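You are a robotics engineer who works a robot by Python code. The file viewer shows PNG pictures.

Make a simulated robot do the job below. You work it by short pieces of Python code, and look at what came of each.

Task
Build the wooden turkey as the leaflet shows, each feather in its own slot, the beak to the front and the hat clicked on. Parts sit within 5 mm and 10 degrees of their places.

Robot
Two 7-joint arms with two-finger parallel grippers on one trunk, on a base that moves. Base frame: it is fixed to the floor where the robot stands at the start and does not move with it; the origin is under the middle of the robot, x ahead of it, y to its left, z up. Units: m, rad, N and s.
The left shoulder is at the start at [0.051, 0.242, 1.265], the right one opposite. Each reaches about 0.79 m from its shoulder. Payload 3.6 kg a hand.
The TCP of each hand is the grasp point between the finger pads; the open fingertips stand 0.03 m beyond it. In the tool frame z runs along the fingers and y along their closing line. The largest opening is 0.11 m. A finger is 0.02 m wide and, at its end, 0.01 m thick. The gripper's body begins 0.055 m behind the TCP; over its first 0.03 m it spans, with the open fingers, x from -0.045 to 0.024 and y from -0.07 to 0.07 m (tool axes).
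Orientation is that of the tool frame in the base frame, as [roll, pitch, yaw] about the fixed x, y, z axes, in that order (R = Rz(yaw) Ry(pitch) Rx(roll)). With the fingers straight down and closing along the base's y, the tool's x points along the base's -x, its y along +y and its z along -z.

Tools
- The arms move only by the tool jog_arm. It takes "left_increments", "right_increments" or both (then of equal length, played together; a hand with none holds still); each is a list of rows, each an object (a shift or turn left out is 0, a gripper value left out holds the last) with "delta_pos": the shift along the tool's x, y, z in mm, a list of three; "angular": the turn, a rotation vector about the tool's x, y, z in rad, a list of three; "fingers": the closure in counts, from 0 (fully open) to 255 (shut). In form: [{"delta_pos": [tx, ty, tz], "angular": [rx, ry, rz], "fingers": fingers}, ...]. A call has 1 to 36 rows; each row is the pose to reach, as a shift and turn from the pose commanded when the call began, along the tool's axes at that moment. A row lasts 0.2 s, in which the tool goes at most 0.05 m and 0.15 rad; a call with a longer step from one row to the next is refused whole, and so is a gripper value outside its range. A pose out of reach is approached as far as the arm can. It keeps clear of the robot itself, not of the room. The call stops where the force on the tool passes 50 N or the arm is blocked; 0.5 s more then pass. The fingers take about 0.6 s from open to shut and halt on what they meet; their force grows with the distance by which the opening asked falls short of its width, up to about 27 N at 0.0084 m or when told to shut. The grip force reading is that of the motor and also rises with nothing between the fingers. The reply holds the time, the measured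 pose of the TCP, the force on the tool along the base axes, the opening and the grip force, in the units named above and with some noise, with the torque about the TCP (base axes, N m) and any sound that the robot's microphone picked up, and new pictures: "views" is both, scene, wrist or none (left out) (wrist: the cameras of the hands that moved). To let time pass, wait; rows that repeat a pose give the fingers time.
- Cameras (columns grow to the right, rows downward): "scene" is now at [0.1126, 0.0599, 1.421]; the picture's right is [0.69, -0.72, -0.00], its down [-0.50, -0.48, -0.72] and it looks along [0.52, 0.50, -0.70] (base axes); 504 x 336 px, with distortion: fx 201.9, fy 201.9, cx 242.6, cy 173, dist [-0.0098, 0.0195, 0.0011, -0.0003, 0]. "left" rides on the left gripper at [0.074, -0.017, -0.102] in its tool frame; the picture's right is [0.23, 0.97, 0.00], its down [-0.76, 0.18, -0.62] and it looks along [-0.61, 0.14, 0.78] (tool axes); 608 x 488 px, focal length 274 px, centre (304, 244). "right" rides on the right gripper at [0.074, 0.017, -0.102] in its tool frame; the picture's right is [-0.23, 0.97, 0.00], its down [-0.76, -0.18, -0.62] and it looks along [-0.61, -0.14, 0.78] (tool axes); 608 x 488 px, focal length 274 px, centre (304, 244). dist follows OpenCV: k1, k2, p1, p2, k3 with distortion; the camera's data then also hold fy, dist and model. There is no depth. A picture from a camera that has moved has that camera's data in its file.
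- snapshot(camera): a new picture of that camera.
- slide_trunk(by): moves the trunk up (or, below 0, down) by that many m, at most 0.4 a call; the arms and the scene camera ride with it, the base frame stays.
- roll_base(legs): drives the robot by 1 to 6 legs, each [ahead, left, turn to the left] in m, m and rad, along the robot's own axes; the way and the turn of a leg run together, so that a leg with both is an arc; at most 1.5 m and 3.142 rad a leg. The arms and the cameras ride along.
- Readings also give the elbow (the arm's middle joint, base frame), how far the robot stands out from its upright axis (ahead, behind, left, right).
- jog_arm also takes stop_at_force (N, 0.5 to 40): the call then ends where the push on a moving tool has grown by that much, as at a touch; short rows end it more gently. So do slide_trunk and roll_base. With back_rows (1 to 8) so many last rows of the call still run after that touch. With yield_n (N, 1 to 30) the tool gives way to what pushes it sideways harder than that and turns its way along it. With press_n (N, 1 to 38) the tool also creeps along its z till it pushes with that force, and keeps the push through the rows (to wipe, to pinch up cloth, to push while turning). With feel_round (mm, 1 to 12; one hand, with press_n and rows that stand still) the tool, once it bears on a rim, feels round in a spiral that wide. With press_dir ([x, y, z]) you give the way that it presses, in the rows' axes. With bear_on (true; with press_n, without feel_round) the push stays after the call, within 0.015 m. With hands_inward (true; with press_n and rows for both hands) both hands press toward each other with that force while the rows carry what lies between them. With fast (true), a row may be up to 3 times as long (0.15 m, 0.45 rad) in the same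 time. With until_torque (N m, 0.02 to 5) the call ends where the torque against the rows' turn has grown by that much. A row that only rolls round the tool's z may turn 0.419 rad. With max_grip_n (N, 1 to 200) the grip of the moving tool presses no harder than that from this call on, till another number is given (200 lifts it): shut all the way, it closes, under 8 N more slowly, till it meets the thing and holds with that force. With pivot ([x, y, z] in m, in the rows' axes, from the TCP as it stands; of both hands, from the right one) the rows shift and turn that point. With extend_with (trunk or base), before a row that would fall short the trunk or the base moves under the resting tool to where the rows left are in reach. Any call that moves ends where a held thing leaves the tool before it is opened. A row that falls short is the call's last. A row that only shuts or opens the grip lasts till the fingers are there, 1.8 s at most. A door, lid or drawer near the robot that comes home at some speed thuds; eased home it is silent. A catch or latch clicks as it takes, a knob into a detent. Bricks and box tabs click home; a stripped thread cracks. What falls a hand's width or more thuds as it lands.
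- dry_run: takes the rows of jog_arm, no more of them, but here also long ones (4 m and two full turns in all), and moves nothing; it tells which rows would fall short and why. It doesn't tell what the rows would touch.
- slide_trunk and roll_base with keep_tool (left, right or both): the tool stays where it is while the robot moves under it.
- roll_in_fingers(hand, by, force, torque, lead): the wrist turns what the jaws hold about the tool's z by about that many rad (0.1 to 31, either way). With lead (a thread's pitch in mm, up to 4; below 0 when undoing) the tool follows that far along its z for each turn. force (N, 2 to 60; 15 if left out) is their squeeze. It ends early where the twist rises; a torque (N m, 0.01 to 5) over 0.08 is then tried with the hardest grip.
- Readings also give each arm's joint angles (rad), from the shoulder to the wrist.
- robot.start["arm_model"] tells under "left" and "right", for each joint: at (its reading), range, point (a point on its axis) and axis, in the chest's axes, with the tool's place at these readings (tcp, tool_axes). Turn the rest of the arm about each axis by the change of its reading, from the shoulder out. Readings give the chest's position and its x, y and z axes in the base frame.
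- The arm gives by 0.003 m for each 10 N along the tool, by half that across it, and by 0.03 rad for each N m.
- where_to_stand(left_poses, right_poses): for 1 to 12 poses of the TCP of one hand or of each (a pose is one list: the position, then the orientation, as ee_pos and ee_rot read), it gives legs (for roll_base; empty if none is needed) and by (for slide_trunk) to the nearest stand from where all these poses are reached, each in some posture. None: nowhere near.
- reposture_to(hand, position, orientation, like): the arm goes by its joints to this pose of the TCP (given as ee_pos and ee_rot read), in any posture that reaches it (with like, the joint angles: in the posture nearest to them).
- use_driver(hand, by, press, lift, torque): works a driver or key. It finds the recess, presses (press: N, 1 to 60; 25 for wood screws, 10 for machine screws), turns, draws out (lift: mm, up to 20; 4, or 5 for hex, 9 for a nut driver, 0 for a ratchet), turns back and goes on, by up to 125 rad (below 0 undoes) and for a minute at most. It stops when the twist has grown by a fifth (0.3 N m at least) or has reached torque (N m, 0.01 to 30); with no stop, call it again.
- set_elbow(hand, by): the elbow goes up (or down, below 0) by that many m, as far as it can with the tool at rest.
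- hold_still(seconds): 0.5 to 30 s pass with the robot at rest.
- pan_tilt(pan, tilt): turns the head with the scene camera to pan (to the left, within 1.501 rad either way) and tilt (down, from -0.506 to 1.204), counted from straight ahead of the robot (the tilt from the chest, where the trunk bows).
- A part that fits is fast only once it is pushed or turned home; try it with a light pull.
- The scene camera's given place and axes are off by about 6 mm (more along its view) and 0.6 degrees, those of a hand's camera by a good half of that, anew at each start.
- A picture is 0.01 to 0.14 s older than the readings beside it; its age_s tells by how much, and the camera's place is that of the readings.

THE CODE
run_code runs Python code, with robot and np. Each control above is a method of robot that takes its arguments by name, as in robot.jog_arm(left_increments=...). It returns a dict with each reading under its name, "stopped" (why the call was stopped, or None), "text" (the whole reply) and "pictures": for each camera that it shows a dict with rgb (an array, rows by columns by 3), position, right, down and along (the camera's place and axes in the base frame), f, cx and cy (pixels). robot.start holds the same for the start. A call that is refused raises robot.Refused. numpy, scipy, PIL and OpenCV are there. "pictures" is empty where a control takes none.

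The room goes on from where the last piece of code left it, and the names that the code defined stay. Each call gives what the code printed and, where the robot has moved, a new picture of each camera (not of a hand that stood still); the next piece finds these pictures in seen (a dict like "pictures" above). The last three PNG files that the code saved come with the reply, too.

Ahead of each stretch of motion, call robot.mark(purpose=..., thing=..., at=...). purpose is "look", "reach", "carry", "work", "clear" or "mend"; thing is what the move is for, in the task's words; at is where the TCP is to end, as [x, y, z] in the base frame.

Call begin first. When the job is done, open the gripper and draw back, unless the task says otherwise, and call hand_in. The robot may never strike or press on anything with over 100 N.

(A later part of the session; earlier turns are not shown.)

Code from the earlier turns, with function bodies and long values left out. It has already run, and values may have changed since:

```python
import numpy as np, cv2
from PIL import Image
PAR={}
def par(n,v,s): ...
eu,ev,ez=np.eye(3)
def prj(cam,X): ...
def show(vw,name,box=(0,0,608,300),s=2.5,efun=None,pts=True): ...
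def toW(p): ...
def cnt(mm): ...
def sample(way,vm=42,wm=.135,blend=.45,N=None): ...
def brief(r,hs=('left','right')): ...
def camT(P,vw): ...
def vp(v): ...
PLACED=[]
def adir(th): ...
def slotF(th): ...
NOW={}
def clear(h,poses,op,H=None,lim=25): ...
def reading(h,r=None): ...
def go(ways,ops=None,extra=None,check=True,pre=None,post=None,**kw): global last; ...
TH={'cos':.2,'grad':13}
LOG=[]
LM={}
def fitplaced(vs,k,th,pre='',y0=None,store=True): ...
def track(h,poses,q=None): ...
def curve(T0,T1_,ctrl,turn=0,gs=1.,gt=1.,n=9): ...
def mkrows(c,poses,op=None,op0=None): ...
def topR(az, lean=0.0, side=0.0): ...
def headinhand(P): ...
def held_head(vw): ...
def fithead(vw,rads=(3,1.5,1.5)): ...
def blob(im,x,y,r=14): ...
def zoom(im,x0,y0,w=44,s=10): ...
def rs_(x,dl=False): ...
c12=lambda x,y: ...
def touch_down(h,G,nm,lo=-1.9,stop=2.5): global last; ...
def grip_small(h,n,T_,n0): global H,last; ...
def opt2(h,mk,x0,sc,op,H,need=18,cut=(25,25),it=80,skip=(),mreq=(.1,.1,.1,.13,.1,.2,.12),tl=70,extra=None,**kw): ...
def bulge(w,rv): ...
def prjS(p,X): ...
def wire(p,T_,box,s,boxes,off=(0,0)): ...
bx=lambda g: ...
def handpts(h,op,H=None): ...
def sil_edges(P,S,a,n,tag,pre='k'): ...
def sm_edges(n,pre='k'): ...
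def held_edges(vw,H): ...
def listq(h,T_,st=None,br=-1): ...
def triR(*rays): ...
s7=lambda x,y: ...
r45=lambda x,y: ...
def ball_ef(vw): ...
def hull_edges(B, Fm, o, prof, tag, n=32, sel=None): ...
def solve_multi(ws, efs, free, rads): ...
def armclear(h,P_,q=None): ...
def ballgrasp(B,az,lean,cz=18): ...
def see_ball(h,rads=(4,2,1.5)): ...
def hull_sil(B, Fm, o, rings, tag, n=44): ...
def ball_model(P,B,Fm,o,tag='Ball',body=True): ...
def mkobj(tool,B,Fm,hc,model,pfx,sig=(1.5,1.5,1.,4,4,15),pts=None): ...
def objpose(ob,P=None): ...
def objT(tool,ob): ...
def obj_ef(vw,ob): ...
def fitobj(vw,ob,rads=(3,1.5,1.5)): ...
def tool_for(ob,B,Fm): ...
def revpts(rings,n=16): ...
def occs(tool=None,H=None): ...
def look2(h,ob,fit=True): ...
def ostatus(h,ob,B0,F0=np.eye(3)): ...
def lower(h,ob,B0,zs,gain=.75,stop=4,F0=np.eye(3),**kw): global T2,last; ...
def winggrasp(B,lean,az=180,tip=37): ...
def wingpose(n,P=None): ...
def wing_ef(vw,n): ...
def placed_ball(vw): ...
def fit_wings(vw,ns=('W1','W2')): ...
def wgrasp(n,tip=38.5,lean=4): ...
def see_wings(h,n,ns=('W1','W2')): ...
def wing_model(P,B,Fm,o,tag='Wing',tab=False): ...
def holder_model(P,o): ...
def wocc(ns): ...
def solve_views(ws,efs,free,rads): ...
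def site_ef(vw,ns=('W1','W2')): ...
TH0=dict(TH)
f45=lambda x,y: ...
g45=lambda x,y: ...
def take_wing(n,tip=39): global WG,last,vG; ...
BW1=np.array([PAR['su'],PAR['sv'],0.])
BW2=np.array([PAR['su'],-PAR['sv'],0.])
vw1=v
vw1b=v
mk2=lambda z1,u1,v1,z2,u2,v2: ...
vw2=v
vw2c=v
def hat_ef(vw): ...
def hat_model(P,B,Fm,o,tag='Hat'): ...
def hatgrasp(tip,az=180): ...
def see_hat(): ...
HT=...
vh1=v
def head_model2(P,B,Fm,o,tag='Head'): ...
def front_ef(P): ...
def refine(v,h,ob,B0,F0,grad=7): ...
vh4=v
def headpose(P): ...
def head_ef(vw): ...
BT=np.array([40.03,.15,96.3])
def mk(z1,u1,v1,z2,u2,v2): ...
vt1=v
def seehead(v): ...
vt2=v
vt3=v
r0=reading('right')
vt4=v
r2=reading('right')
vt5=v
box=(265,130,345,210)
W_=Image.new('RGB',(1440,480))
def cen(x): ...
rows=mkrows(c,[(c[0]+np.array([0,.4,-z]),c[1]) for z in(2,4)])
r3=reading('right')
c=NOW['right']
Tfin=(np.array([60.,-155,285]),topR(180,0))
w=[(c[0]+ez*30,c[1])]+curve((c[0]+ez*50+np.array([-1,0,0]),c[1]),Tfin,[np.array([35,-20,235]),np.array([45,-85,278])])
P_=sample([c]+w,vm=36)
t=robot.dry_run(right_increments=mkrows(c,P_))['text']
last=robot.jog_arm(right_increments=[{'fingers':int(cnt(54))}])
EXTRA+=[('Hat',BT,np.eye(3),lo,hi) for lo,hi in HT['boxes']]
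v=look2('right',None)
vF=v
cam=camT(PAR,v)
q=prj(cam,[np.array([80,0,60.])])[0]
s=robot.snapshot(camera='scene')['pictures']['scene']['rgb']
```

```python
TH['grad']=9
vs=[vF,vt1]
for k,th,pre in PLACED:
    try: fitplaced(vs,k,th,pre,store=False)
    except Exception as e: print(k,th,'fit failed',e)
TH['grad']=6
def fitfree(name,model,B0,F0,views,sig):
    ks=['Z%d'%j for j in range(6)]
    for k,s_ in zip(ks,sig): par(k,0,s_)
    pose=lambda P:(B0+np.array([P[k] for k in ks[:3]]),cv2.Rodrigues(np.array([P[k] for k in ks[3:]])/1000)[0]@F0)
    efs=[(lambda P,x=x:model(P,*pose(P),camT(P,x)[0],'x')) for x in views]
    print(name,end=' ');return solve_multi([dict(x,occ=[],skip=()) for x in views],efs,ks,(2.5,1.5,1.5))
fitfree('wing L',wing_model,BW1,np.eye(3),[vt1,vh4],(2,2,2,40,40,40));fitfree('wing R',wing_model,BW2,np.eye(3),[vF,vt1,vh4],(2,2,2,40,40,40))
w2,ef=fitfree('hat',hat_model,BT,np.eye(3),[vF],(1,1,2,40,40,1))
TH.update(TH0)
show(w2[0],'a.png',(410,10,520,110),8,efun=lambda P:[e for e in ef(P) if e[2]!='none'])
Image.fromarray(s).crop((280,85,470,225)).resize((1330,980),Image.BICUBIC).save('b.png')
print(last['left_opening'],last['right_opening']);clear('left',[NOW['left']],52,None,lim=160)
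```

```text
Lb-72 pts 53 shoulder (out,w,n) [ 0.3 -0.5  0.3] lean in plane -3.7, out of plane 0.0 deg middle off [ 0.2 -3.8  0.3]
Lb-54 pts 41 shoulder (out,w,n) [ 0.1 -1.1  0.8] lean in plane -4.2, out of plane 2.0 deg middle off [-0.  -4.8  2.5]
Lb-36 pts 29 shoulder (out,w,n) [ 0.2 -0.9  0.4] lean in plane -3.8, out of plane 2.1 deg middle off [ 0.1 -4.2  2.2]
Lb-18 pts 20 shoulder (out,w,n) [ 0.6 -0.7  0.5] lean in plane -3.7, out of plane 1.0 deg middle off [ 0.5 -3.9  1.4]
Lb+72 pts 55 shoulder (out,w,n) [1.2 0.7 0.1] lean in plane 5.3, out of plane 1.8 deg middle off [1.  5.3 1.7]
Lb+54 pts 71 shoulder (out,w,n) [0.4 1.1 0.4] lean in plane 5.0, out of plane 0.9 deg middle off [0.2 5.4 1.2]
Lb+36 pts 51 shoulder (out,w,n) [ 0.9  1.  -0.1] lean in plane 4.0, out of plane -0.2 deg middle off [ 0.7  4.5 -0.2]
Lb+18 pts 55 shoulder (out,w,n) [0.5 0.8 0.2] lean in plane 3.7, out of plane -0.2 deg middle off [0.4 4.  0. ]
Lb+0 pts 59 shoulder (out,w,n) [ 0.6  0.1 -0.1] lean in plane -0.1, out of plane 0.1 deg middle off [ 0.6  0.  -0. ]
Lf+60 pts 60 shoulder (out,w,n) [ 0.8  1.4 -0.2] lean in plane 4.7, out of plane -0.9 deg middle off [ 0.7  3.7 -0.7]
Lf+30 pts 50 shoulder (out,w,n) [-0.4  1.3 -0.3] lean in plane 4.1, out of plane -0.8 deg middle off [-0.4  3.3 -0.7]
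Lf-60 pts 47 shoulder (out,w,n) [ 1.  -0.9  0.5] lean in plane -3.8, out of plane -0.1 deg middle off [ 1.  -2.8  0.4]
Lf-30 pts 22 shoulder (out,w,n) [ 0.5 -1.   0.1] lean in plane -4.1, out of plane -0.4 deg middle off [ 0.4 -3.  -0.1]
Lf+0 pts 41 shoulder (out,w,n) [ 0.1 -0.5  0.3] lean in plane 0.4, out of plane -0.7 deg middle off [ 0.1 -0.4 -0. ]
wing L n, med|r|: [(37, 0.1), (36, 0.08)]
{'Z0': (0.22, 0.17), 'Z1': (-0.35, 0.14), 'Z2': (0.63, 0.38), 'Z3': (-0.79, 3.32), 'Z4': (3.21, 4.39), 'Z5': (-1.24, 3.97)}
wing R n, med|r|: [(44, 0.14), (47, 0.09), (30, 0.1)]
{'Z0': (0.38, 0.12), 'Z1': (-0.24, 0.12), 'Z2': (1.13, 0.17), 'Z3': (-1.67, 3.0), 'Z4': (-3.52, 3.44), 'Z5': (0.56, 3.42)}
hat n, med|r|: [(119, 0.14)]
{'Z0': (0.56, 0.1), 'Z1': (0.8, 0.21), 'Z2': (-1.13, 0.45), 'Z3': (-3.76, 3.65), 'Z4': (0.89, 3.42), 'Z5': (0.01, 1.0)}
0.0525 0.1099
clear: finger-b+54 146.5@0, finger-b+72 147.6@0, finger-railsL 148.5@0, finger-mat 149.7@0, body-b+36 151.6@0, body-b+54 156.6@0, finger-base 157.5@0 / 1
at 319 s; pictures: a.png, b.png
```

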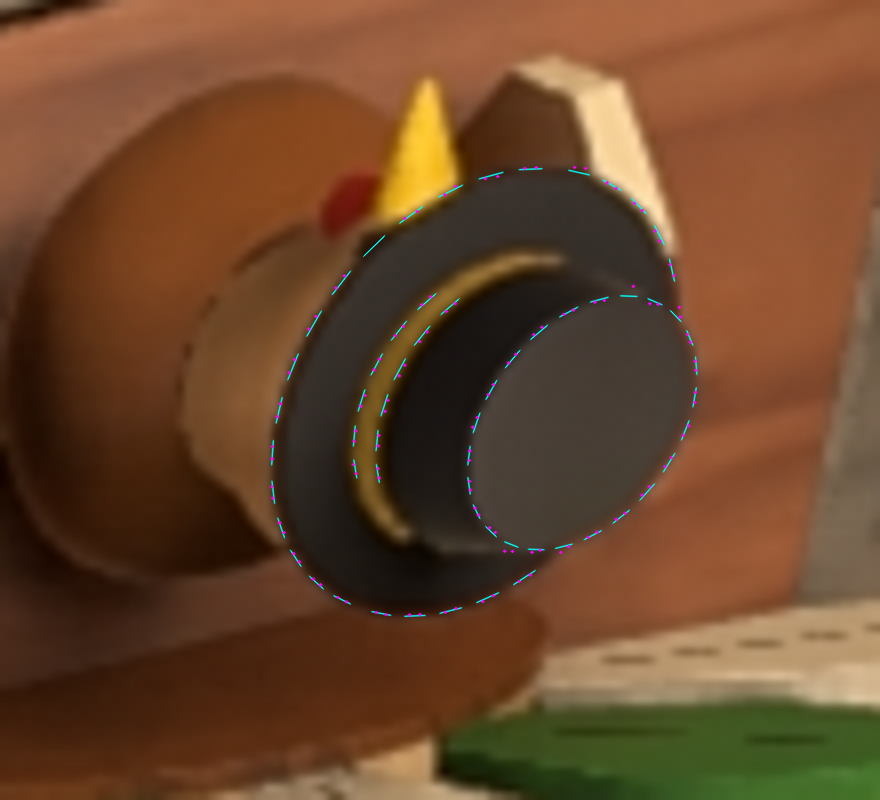

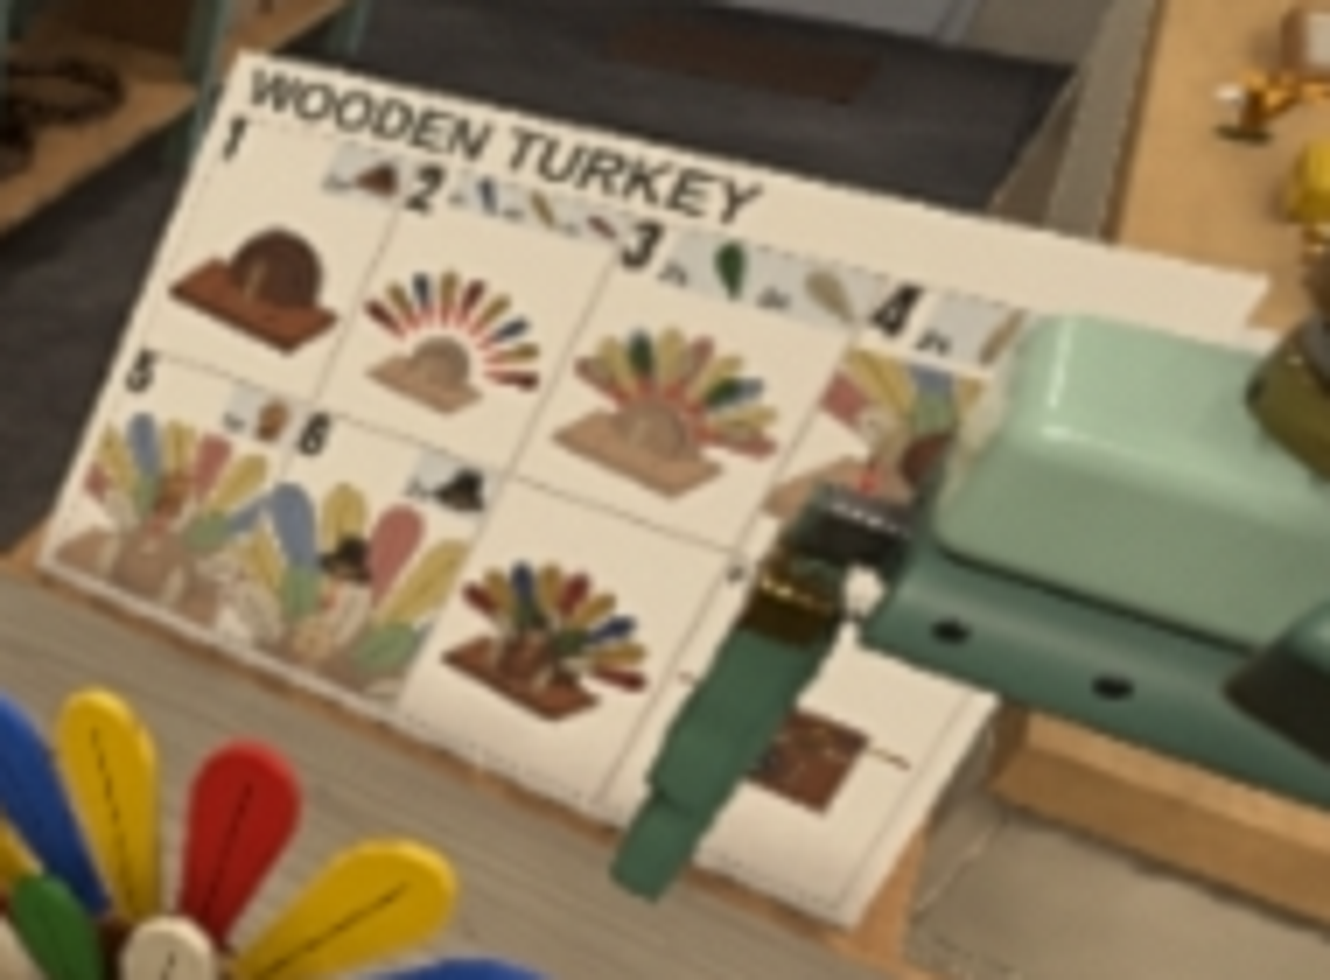

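```python
for k,th,pre in PLACED:
    t='L%s%+d'%(k,th)
    if t in LM:
        S,Fm,_=LM[t];F0=slotF(th);C=np.array([PAR['u'+k],0,PAR['c'+k]])+F0[:,0]*PAR['R'+k]
        print(t,((S-C)@F0).round(1),np.degrees((Fm[:,0]@F0)[1:]).round(1),((S+Fm[:,0]*PAR[pre+'Lb']/2-C-F0[:,0]*PAR[pre+'Lb']/2)@F0).round(1))
TH['grad']=9
for nm,vs in dict(all=[vF,vt1,vt3,vh1,vh4,vw1,vw1b,vw2,vw2c]).items():
    for th in(72,54,36,-54,-72): fitplaced(vs,'b',th,'',store=False)
TH.update(TH0)
print(len(LOG))
for i,x in enumerate(LOG):
    cam=camT(PAR,x);X=np.array([118,0,18.])+adir(63)*140;q=prj(cam,[X])[0];d=((X-cam[0])@cam[1])[2]
    if i>len(LOG)-75 and d>0 and 0<q[0]<608 and 0<q[1]<270: print(i,x['h'],cam[0].round(0),q.round(0),round(d),'cos to normal %.2f'%abs((X-cam[0])[0]/np.linalg.norm(X-cam[0])))
```

```text
Lb-36 [ 0.8 -0.7  0.4] [-4.4  1.9] [ 0.6 -4.5  2. ]
Lb-18 [ 0.1 -1.1 -0.5] [-3.   0.6] [ 0.  -3.7  0.1]
Lb+72 [0.5 0.9 0.2] [3.9 2.3] [0.4 4.3 2.3]
Lb+54 [ 0.4  1.  -0. ] [3.7 2.6] [0.2 4.2 2.2]
Lb+36 [ 0.2  1.  -0.5] [ 3.9 -0.2] [ 0.1  4.3 -0.7]
Lb+18 [0.6 0.7 0.2] [ 3.6 -0.2] [0.5 3.9 0. ]
Lb+0 [ 0.2  0.2 -0.1] [0. 0.] [ 0.2  0.2 -0.1]
Lf+60 [0.1 0.8 0.5] [2.7 1.8] [0.1 2.2 1.4]
Lf+30 [-0.1  0.9 -0.3] [ 3.6 -0.2] [-0.1  2.6 -0.4]
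Lf-60 [ 0.1 -0.5  0.8] [-3.5  1. ] [ 0.  -2.2  1.3]
Lf-30 [-0.1 -0.5  0.2] [-3.7 -0.1] [-0.1 -2.4  0.2]
Lf+0 [-0.5 -0.3  0.3] [0.6 1.7] [-0.5 -0.   1.2]
Lb+72 pts 172 shoulder (out,w,n) [1.  0.4 0.3] lean in plane 5.1, out of plane 1.9 deg middle off [0.8 4.8 1.9]
Lb+54 pts 94 shoulder (out,w,n) [0.3 0.9 0.4] lean in plane 5.3, out of plane 0.9 deg middle off [0.1 5.5 1.1]
Lb+36 pts 51 shoulder (out,w,n) [ 0.9  1.  -0.1] lean in plane 4.0, out of plane -0.2 deg middle off [ 0.7  4.5 -0.2]
Lb-54 pts 53 shoulder (out,w,n) [ 0.2 -1.   0.8] lean in plane -4.3, out of plane 2.0 deg middle off [ 0.  -4.8  2.5]
Lb-72 pts 156 shoulder (out,w,n) [ 0.4 -0.1  0.3] lean in plane -4.2, out of plane 0.1 deg middle off [ 0.2 -3.7  0.4]
71
0 left [-34.  67. 134.] [420. 165.] 152 cos to normal 0.89
1 left [-36.  60. 133.] [422. 174.] 156 cos to normal 0.88
2 left [-36.  50. 117.] [411. 206.] 161 cos to normal 0.88
4 left [-35.  26. 150.] [496. 126.] 150 cos to normal 0.79
5 left [-35.  26. 149.] [497. 126.] 149 cos to normal 0.79
6 left [-36.  21. 143.] [493. 143.] 154 cos to normal 0.79
7 left [-36.  15. 127.] [481. 175.] 159 cos to normal 0.79
9 left [-35. -13. 157.] [562.  62.] 144 cos to normal 0.70
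10 left [-37. -19. 151.] [561.  80.] 148 cos to normal 0.70
11 left [-36. -17. 152.] [561.  76.] 147 cos to normal 0.70
12 left [-37. -18. 132.] [544. 116.] 153 cos to normal 0.71
16 left [-54. 109. 120.] [253. 140.] 163 cos to normal 0.97
17 left [-61.  72.  86.] [278. 226.] 185 cos to normal 0.96
18 left [-63.  51.  69.] [296. 264.] 195 cos to normal 0.93
23 left [-64.  24.  92.] [394. 244.] 198 cos to normal 0.87
24 left [-64.  19.  88.] [393. 252.] 200 cos to normal 0.86
26 left [-67.  28. 104.] [400. 227.] 198 cos to normal 0.88
45 right [-47.  18.  56.] [532.  28.] 130 cos to normal 0.83
46 right [-45.  15.  46.] [536.  50.] 134 cos to normal 0.82
47 right [-45.  15.  26.] [526.  96.] 146 cos to normal 0.80
48 right [-46.  17.  65.] [546.   3.] 124 cos to normal 0.83
49 right [-70.  -3. 206.] [459. 252.] 225 cos to normal 0.73
50 right [-68.  -4. 195.] [466. 259.] 218 cos to normal 0.73
64 right [-40.  17. 264.] [475. 226.] 224 cos to normal 0.60
65 right [-41.  17. 252.] [483. 235.] 215 cos to normal 0.62
66 right [-38.  17. 238.] [497. 246.] 201 cos to normal 0.64
67 right [-39.  17. 238.] [497. 247.] 201 cos to normal 0.64
68 right [-39.  16. 240.] [495. 245.] 203 cos to normal 0.63
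69 right [-38.  17. 238.] [497. 247.] 201 cos to normal 0.64
70 right [ -18. -139.  393.] [576. 112.] 288 cos to normal 0.32
at 319 s; pictures: none, as the robot has not moved
```

```python
TH['grad']=9
for nm,vs in dict(front=LOG[45:49],front_top=LOG[45:49]+[vF],mid=[LOG[49],LOG[50]],hatviews=LOG[64:70],top=[vF]).items():
    print(nm)
    for th in(72,54):
        try: fitplaced(vs,'b',th,'',store=False)
        except Exception as e: print('fail',e)
TH.update(TH0)
show(vt3,'a.png',(380,170,560,280),7,pts=False);show(LOG[47],'b.png',(380,0,608,200),5,pts=False)
```

```text
front
Lb+72 pts 42 shoulder (out,w,n) [1.5 1.1 0.3] lean in plane 3.7, out of plane 1.5 deg middle off [1.4 4.3 1.6]
Lb+54 pts 201 shoulder (out,w,n) [0.1 0.8 1. ] lean in plane 3.8, out of plane 1.7 deg middle off [-0.1  4.1  2.5]
front_top
Lb+72 pts 62 shoulder (out,w,n) [0.8 1.1 0.2] lean in plane 3.7, out of plane 2.1 deg middle off [0.6 4.3 2.1]
Lb+54 pts 239 shoulder (out,w,n) [0.8 0.8 0.5] lean in plane 3.9, out of plane 1.5 deg middle off [0.7 4.2 1.8]
mid
Lb+72 pts 55 shoulder (out,w,n) [0.7 0.7 0.4] lean in plane 4.4, out of plane 2.1 deg middle off [0.5 4.5 2.2]
Lb+54 pts 10 shoulder (out,w,n) [0.5 1.  0.4] lean in plane 6.8, out of plane 2.6 deg middle off [0.1 6.9 2.6]
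hatviews
Lb+72 pts 203 shoulder (out,w,n) [0.3 0.5 0.4] lean in plane 4.1, out of plane 2.5 deg middle off [0.2 4.  2.5]
Lb+54 pts 126 shoulder (out,w,n) [0.  0.9 0.4] lean in plane 5.2, out of plane 1.0 deg middle off [-0.2  5.4  1.2]
top
Lb+72 pts 20 shoulder (out,w,n) [0.2 0.5 0.2] lean in plane 4.1, out of plane 2.1 deg middle off [0.1 4.  2.1]
Lb+54 pts 38 shoulder (out,w,n) [0.4 0.7 0.4] lean in plane 3.9, out of plane 1.4 deg middle off [0.2 4.1 1.6]
at 319 s; pictures: a.png, b.png
```

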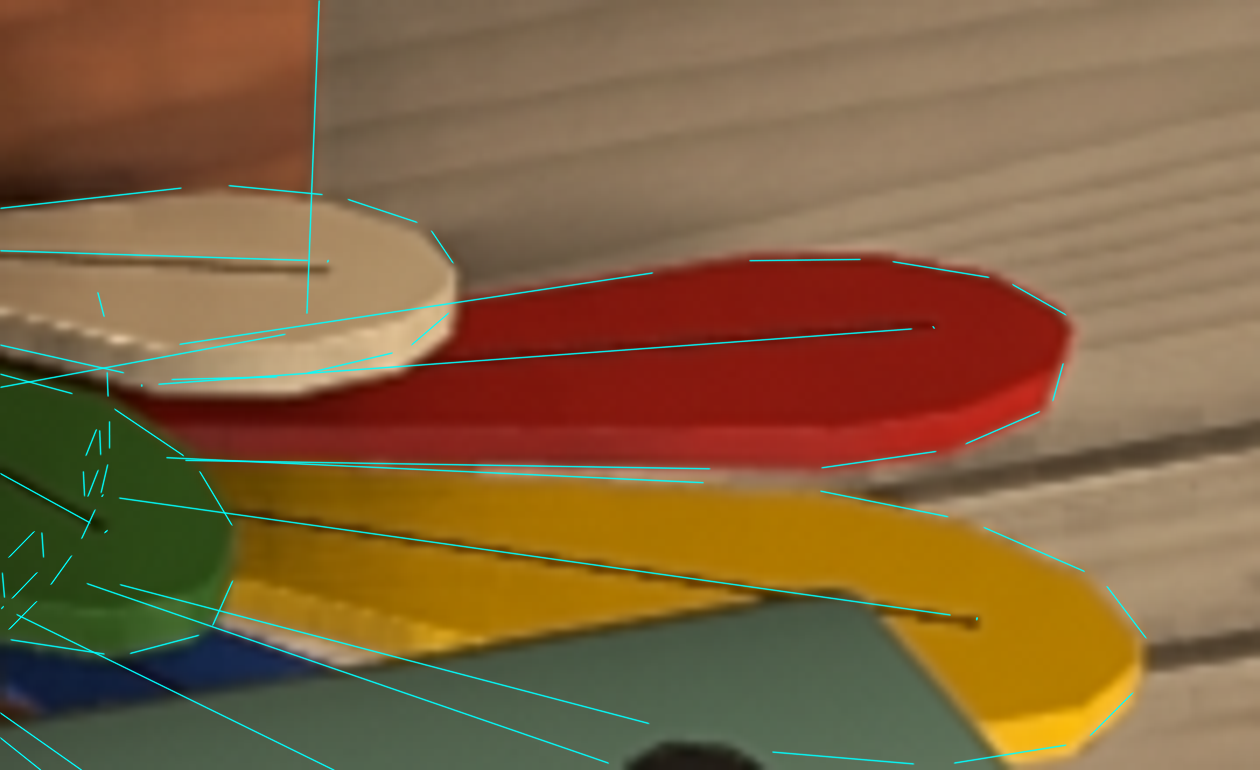

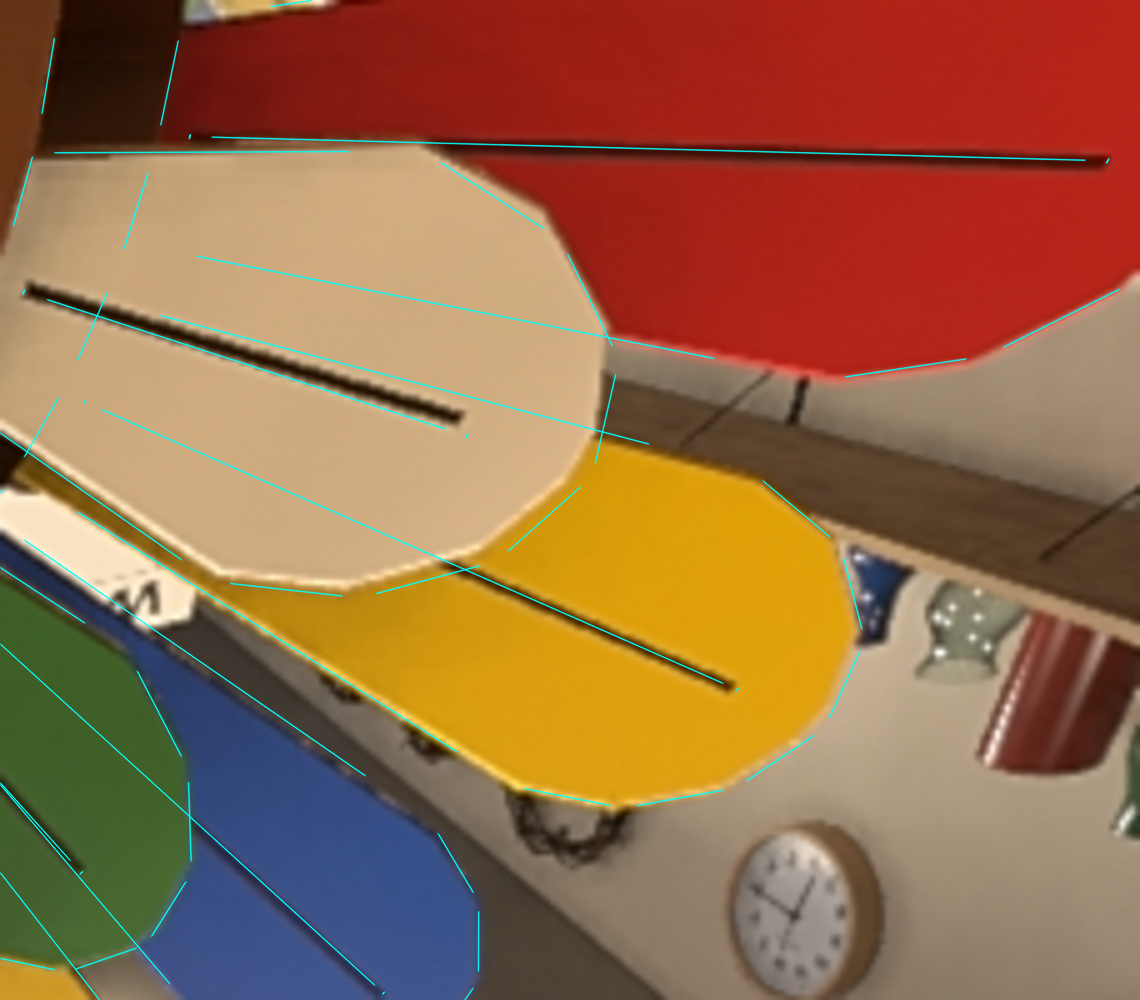

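Request:
hand_in()

```text
Handed in.
```

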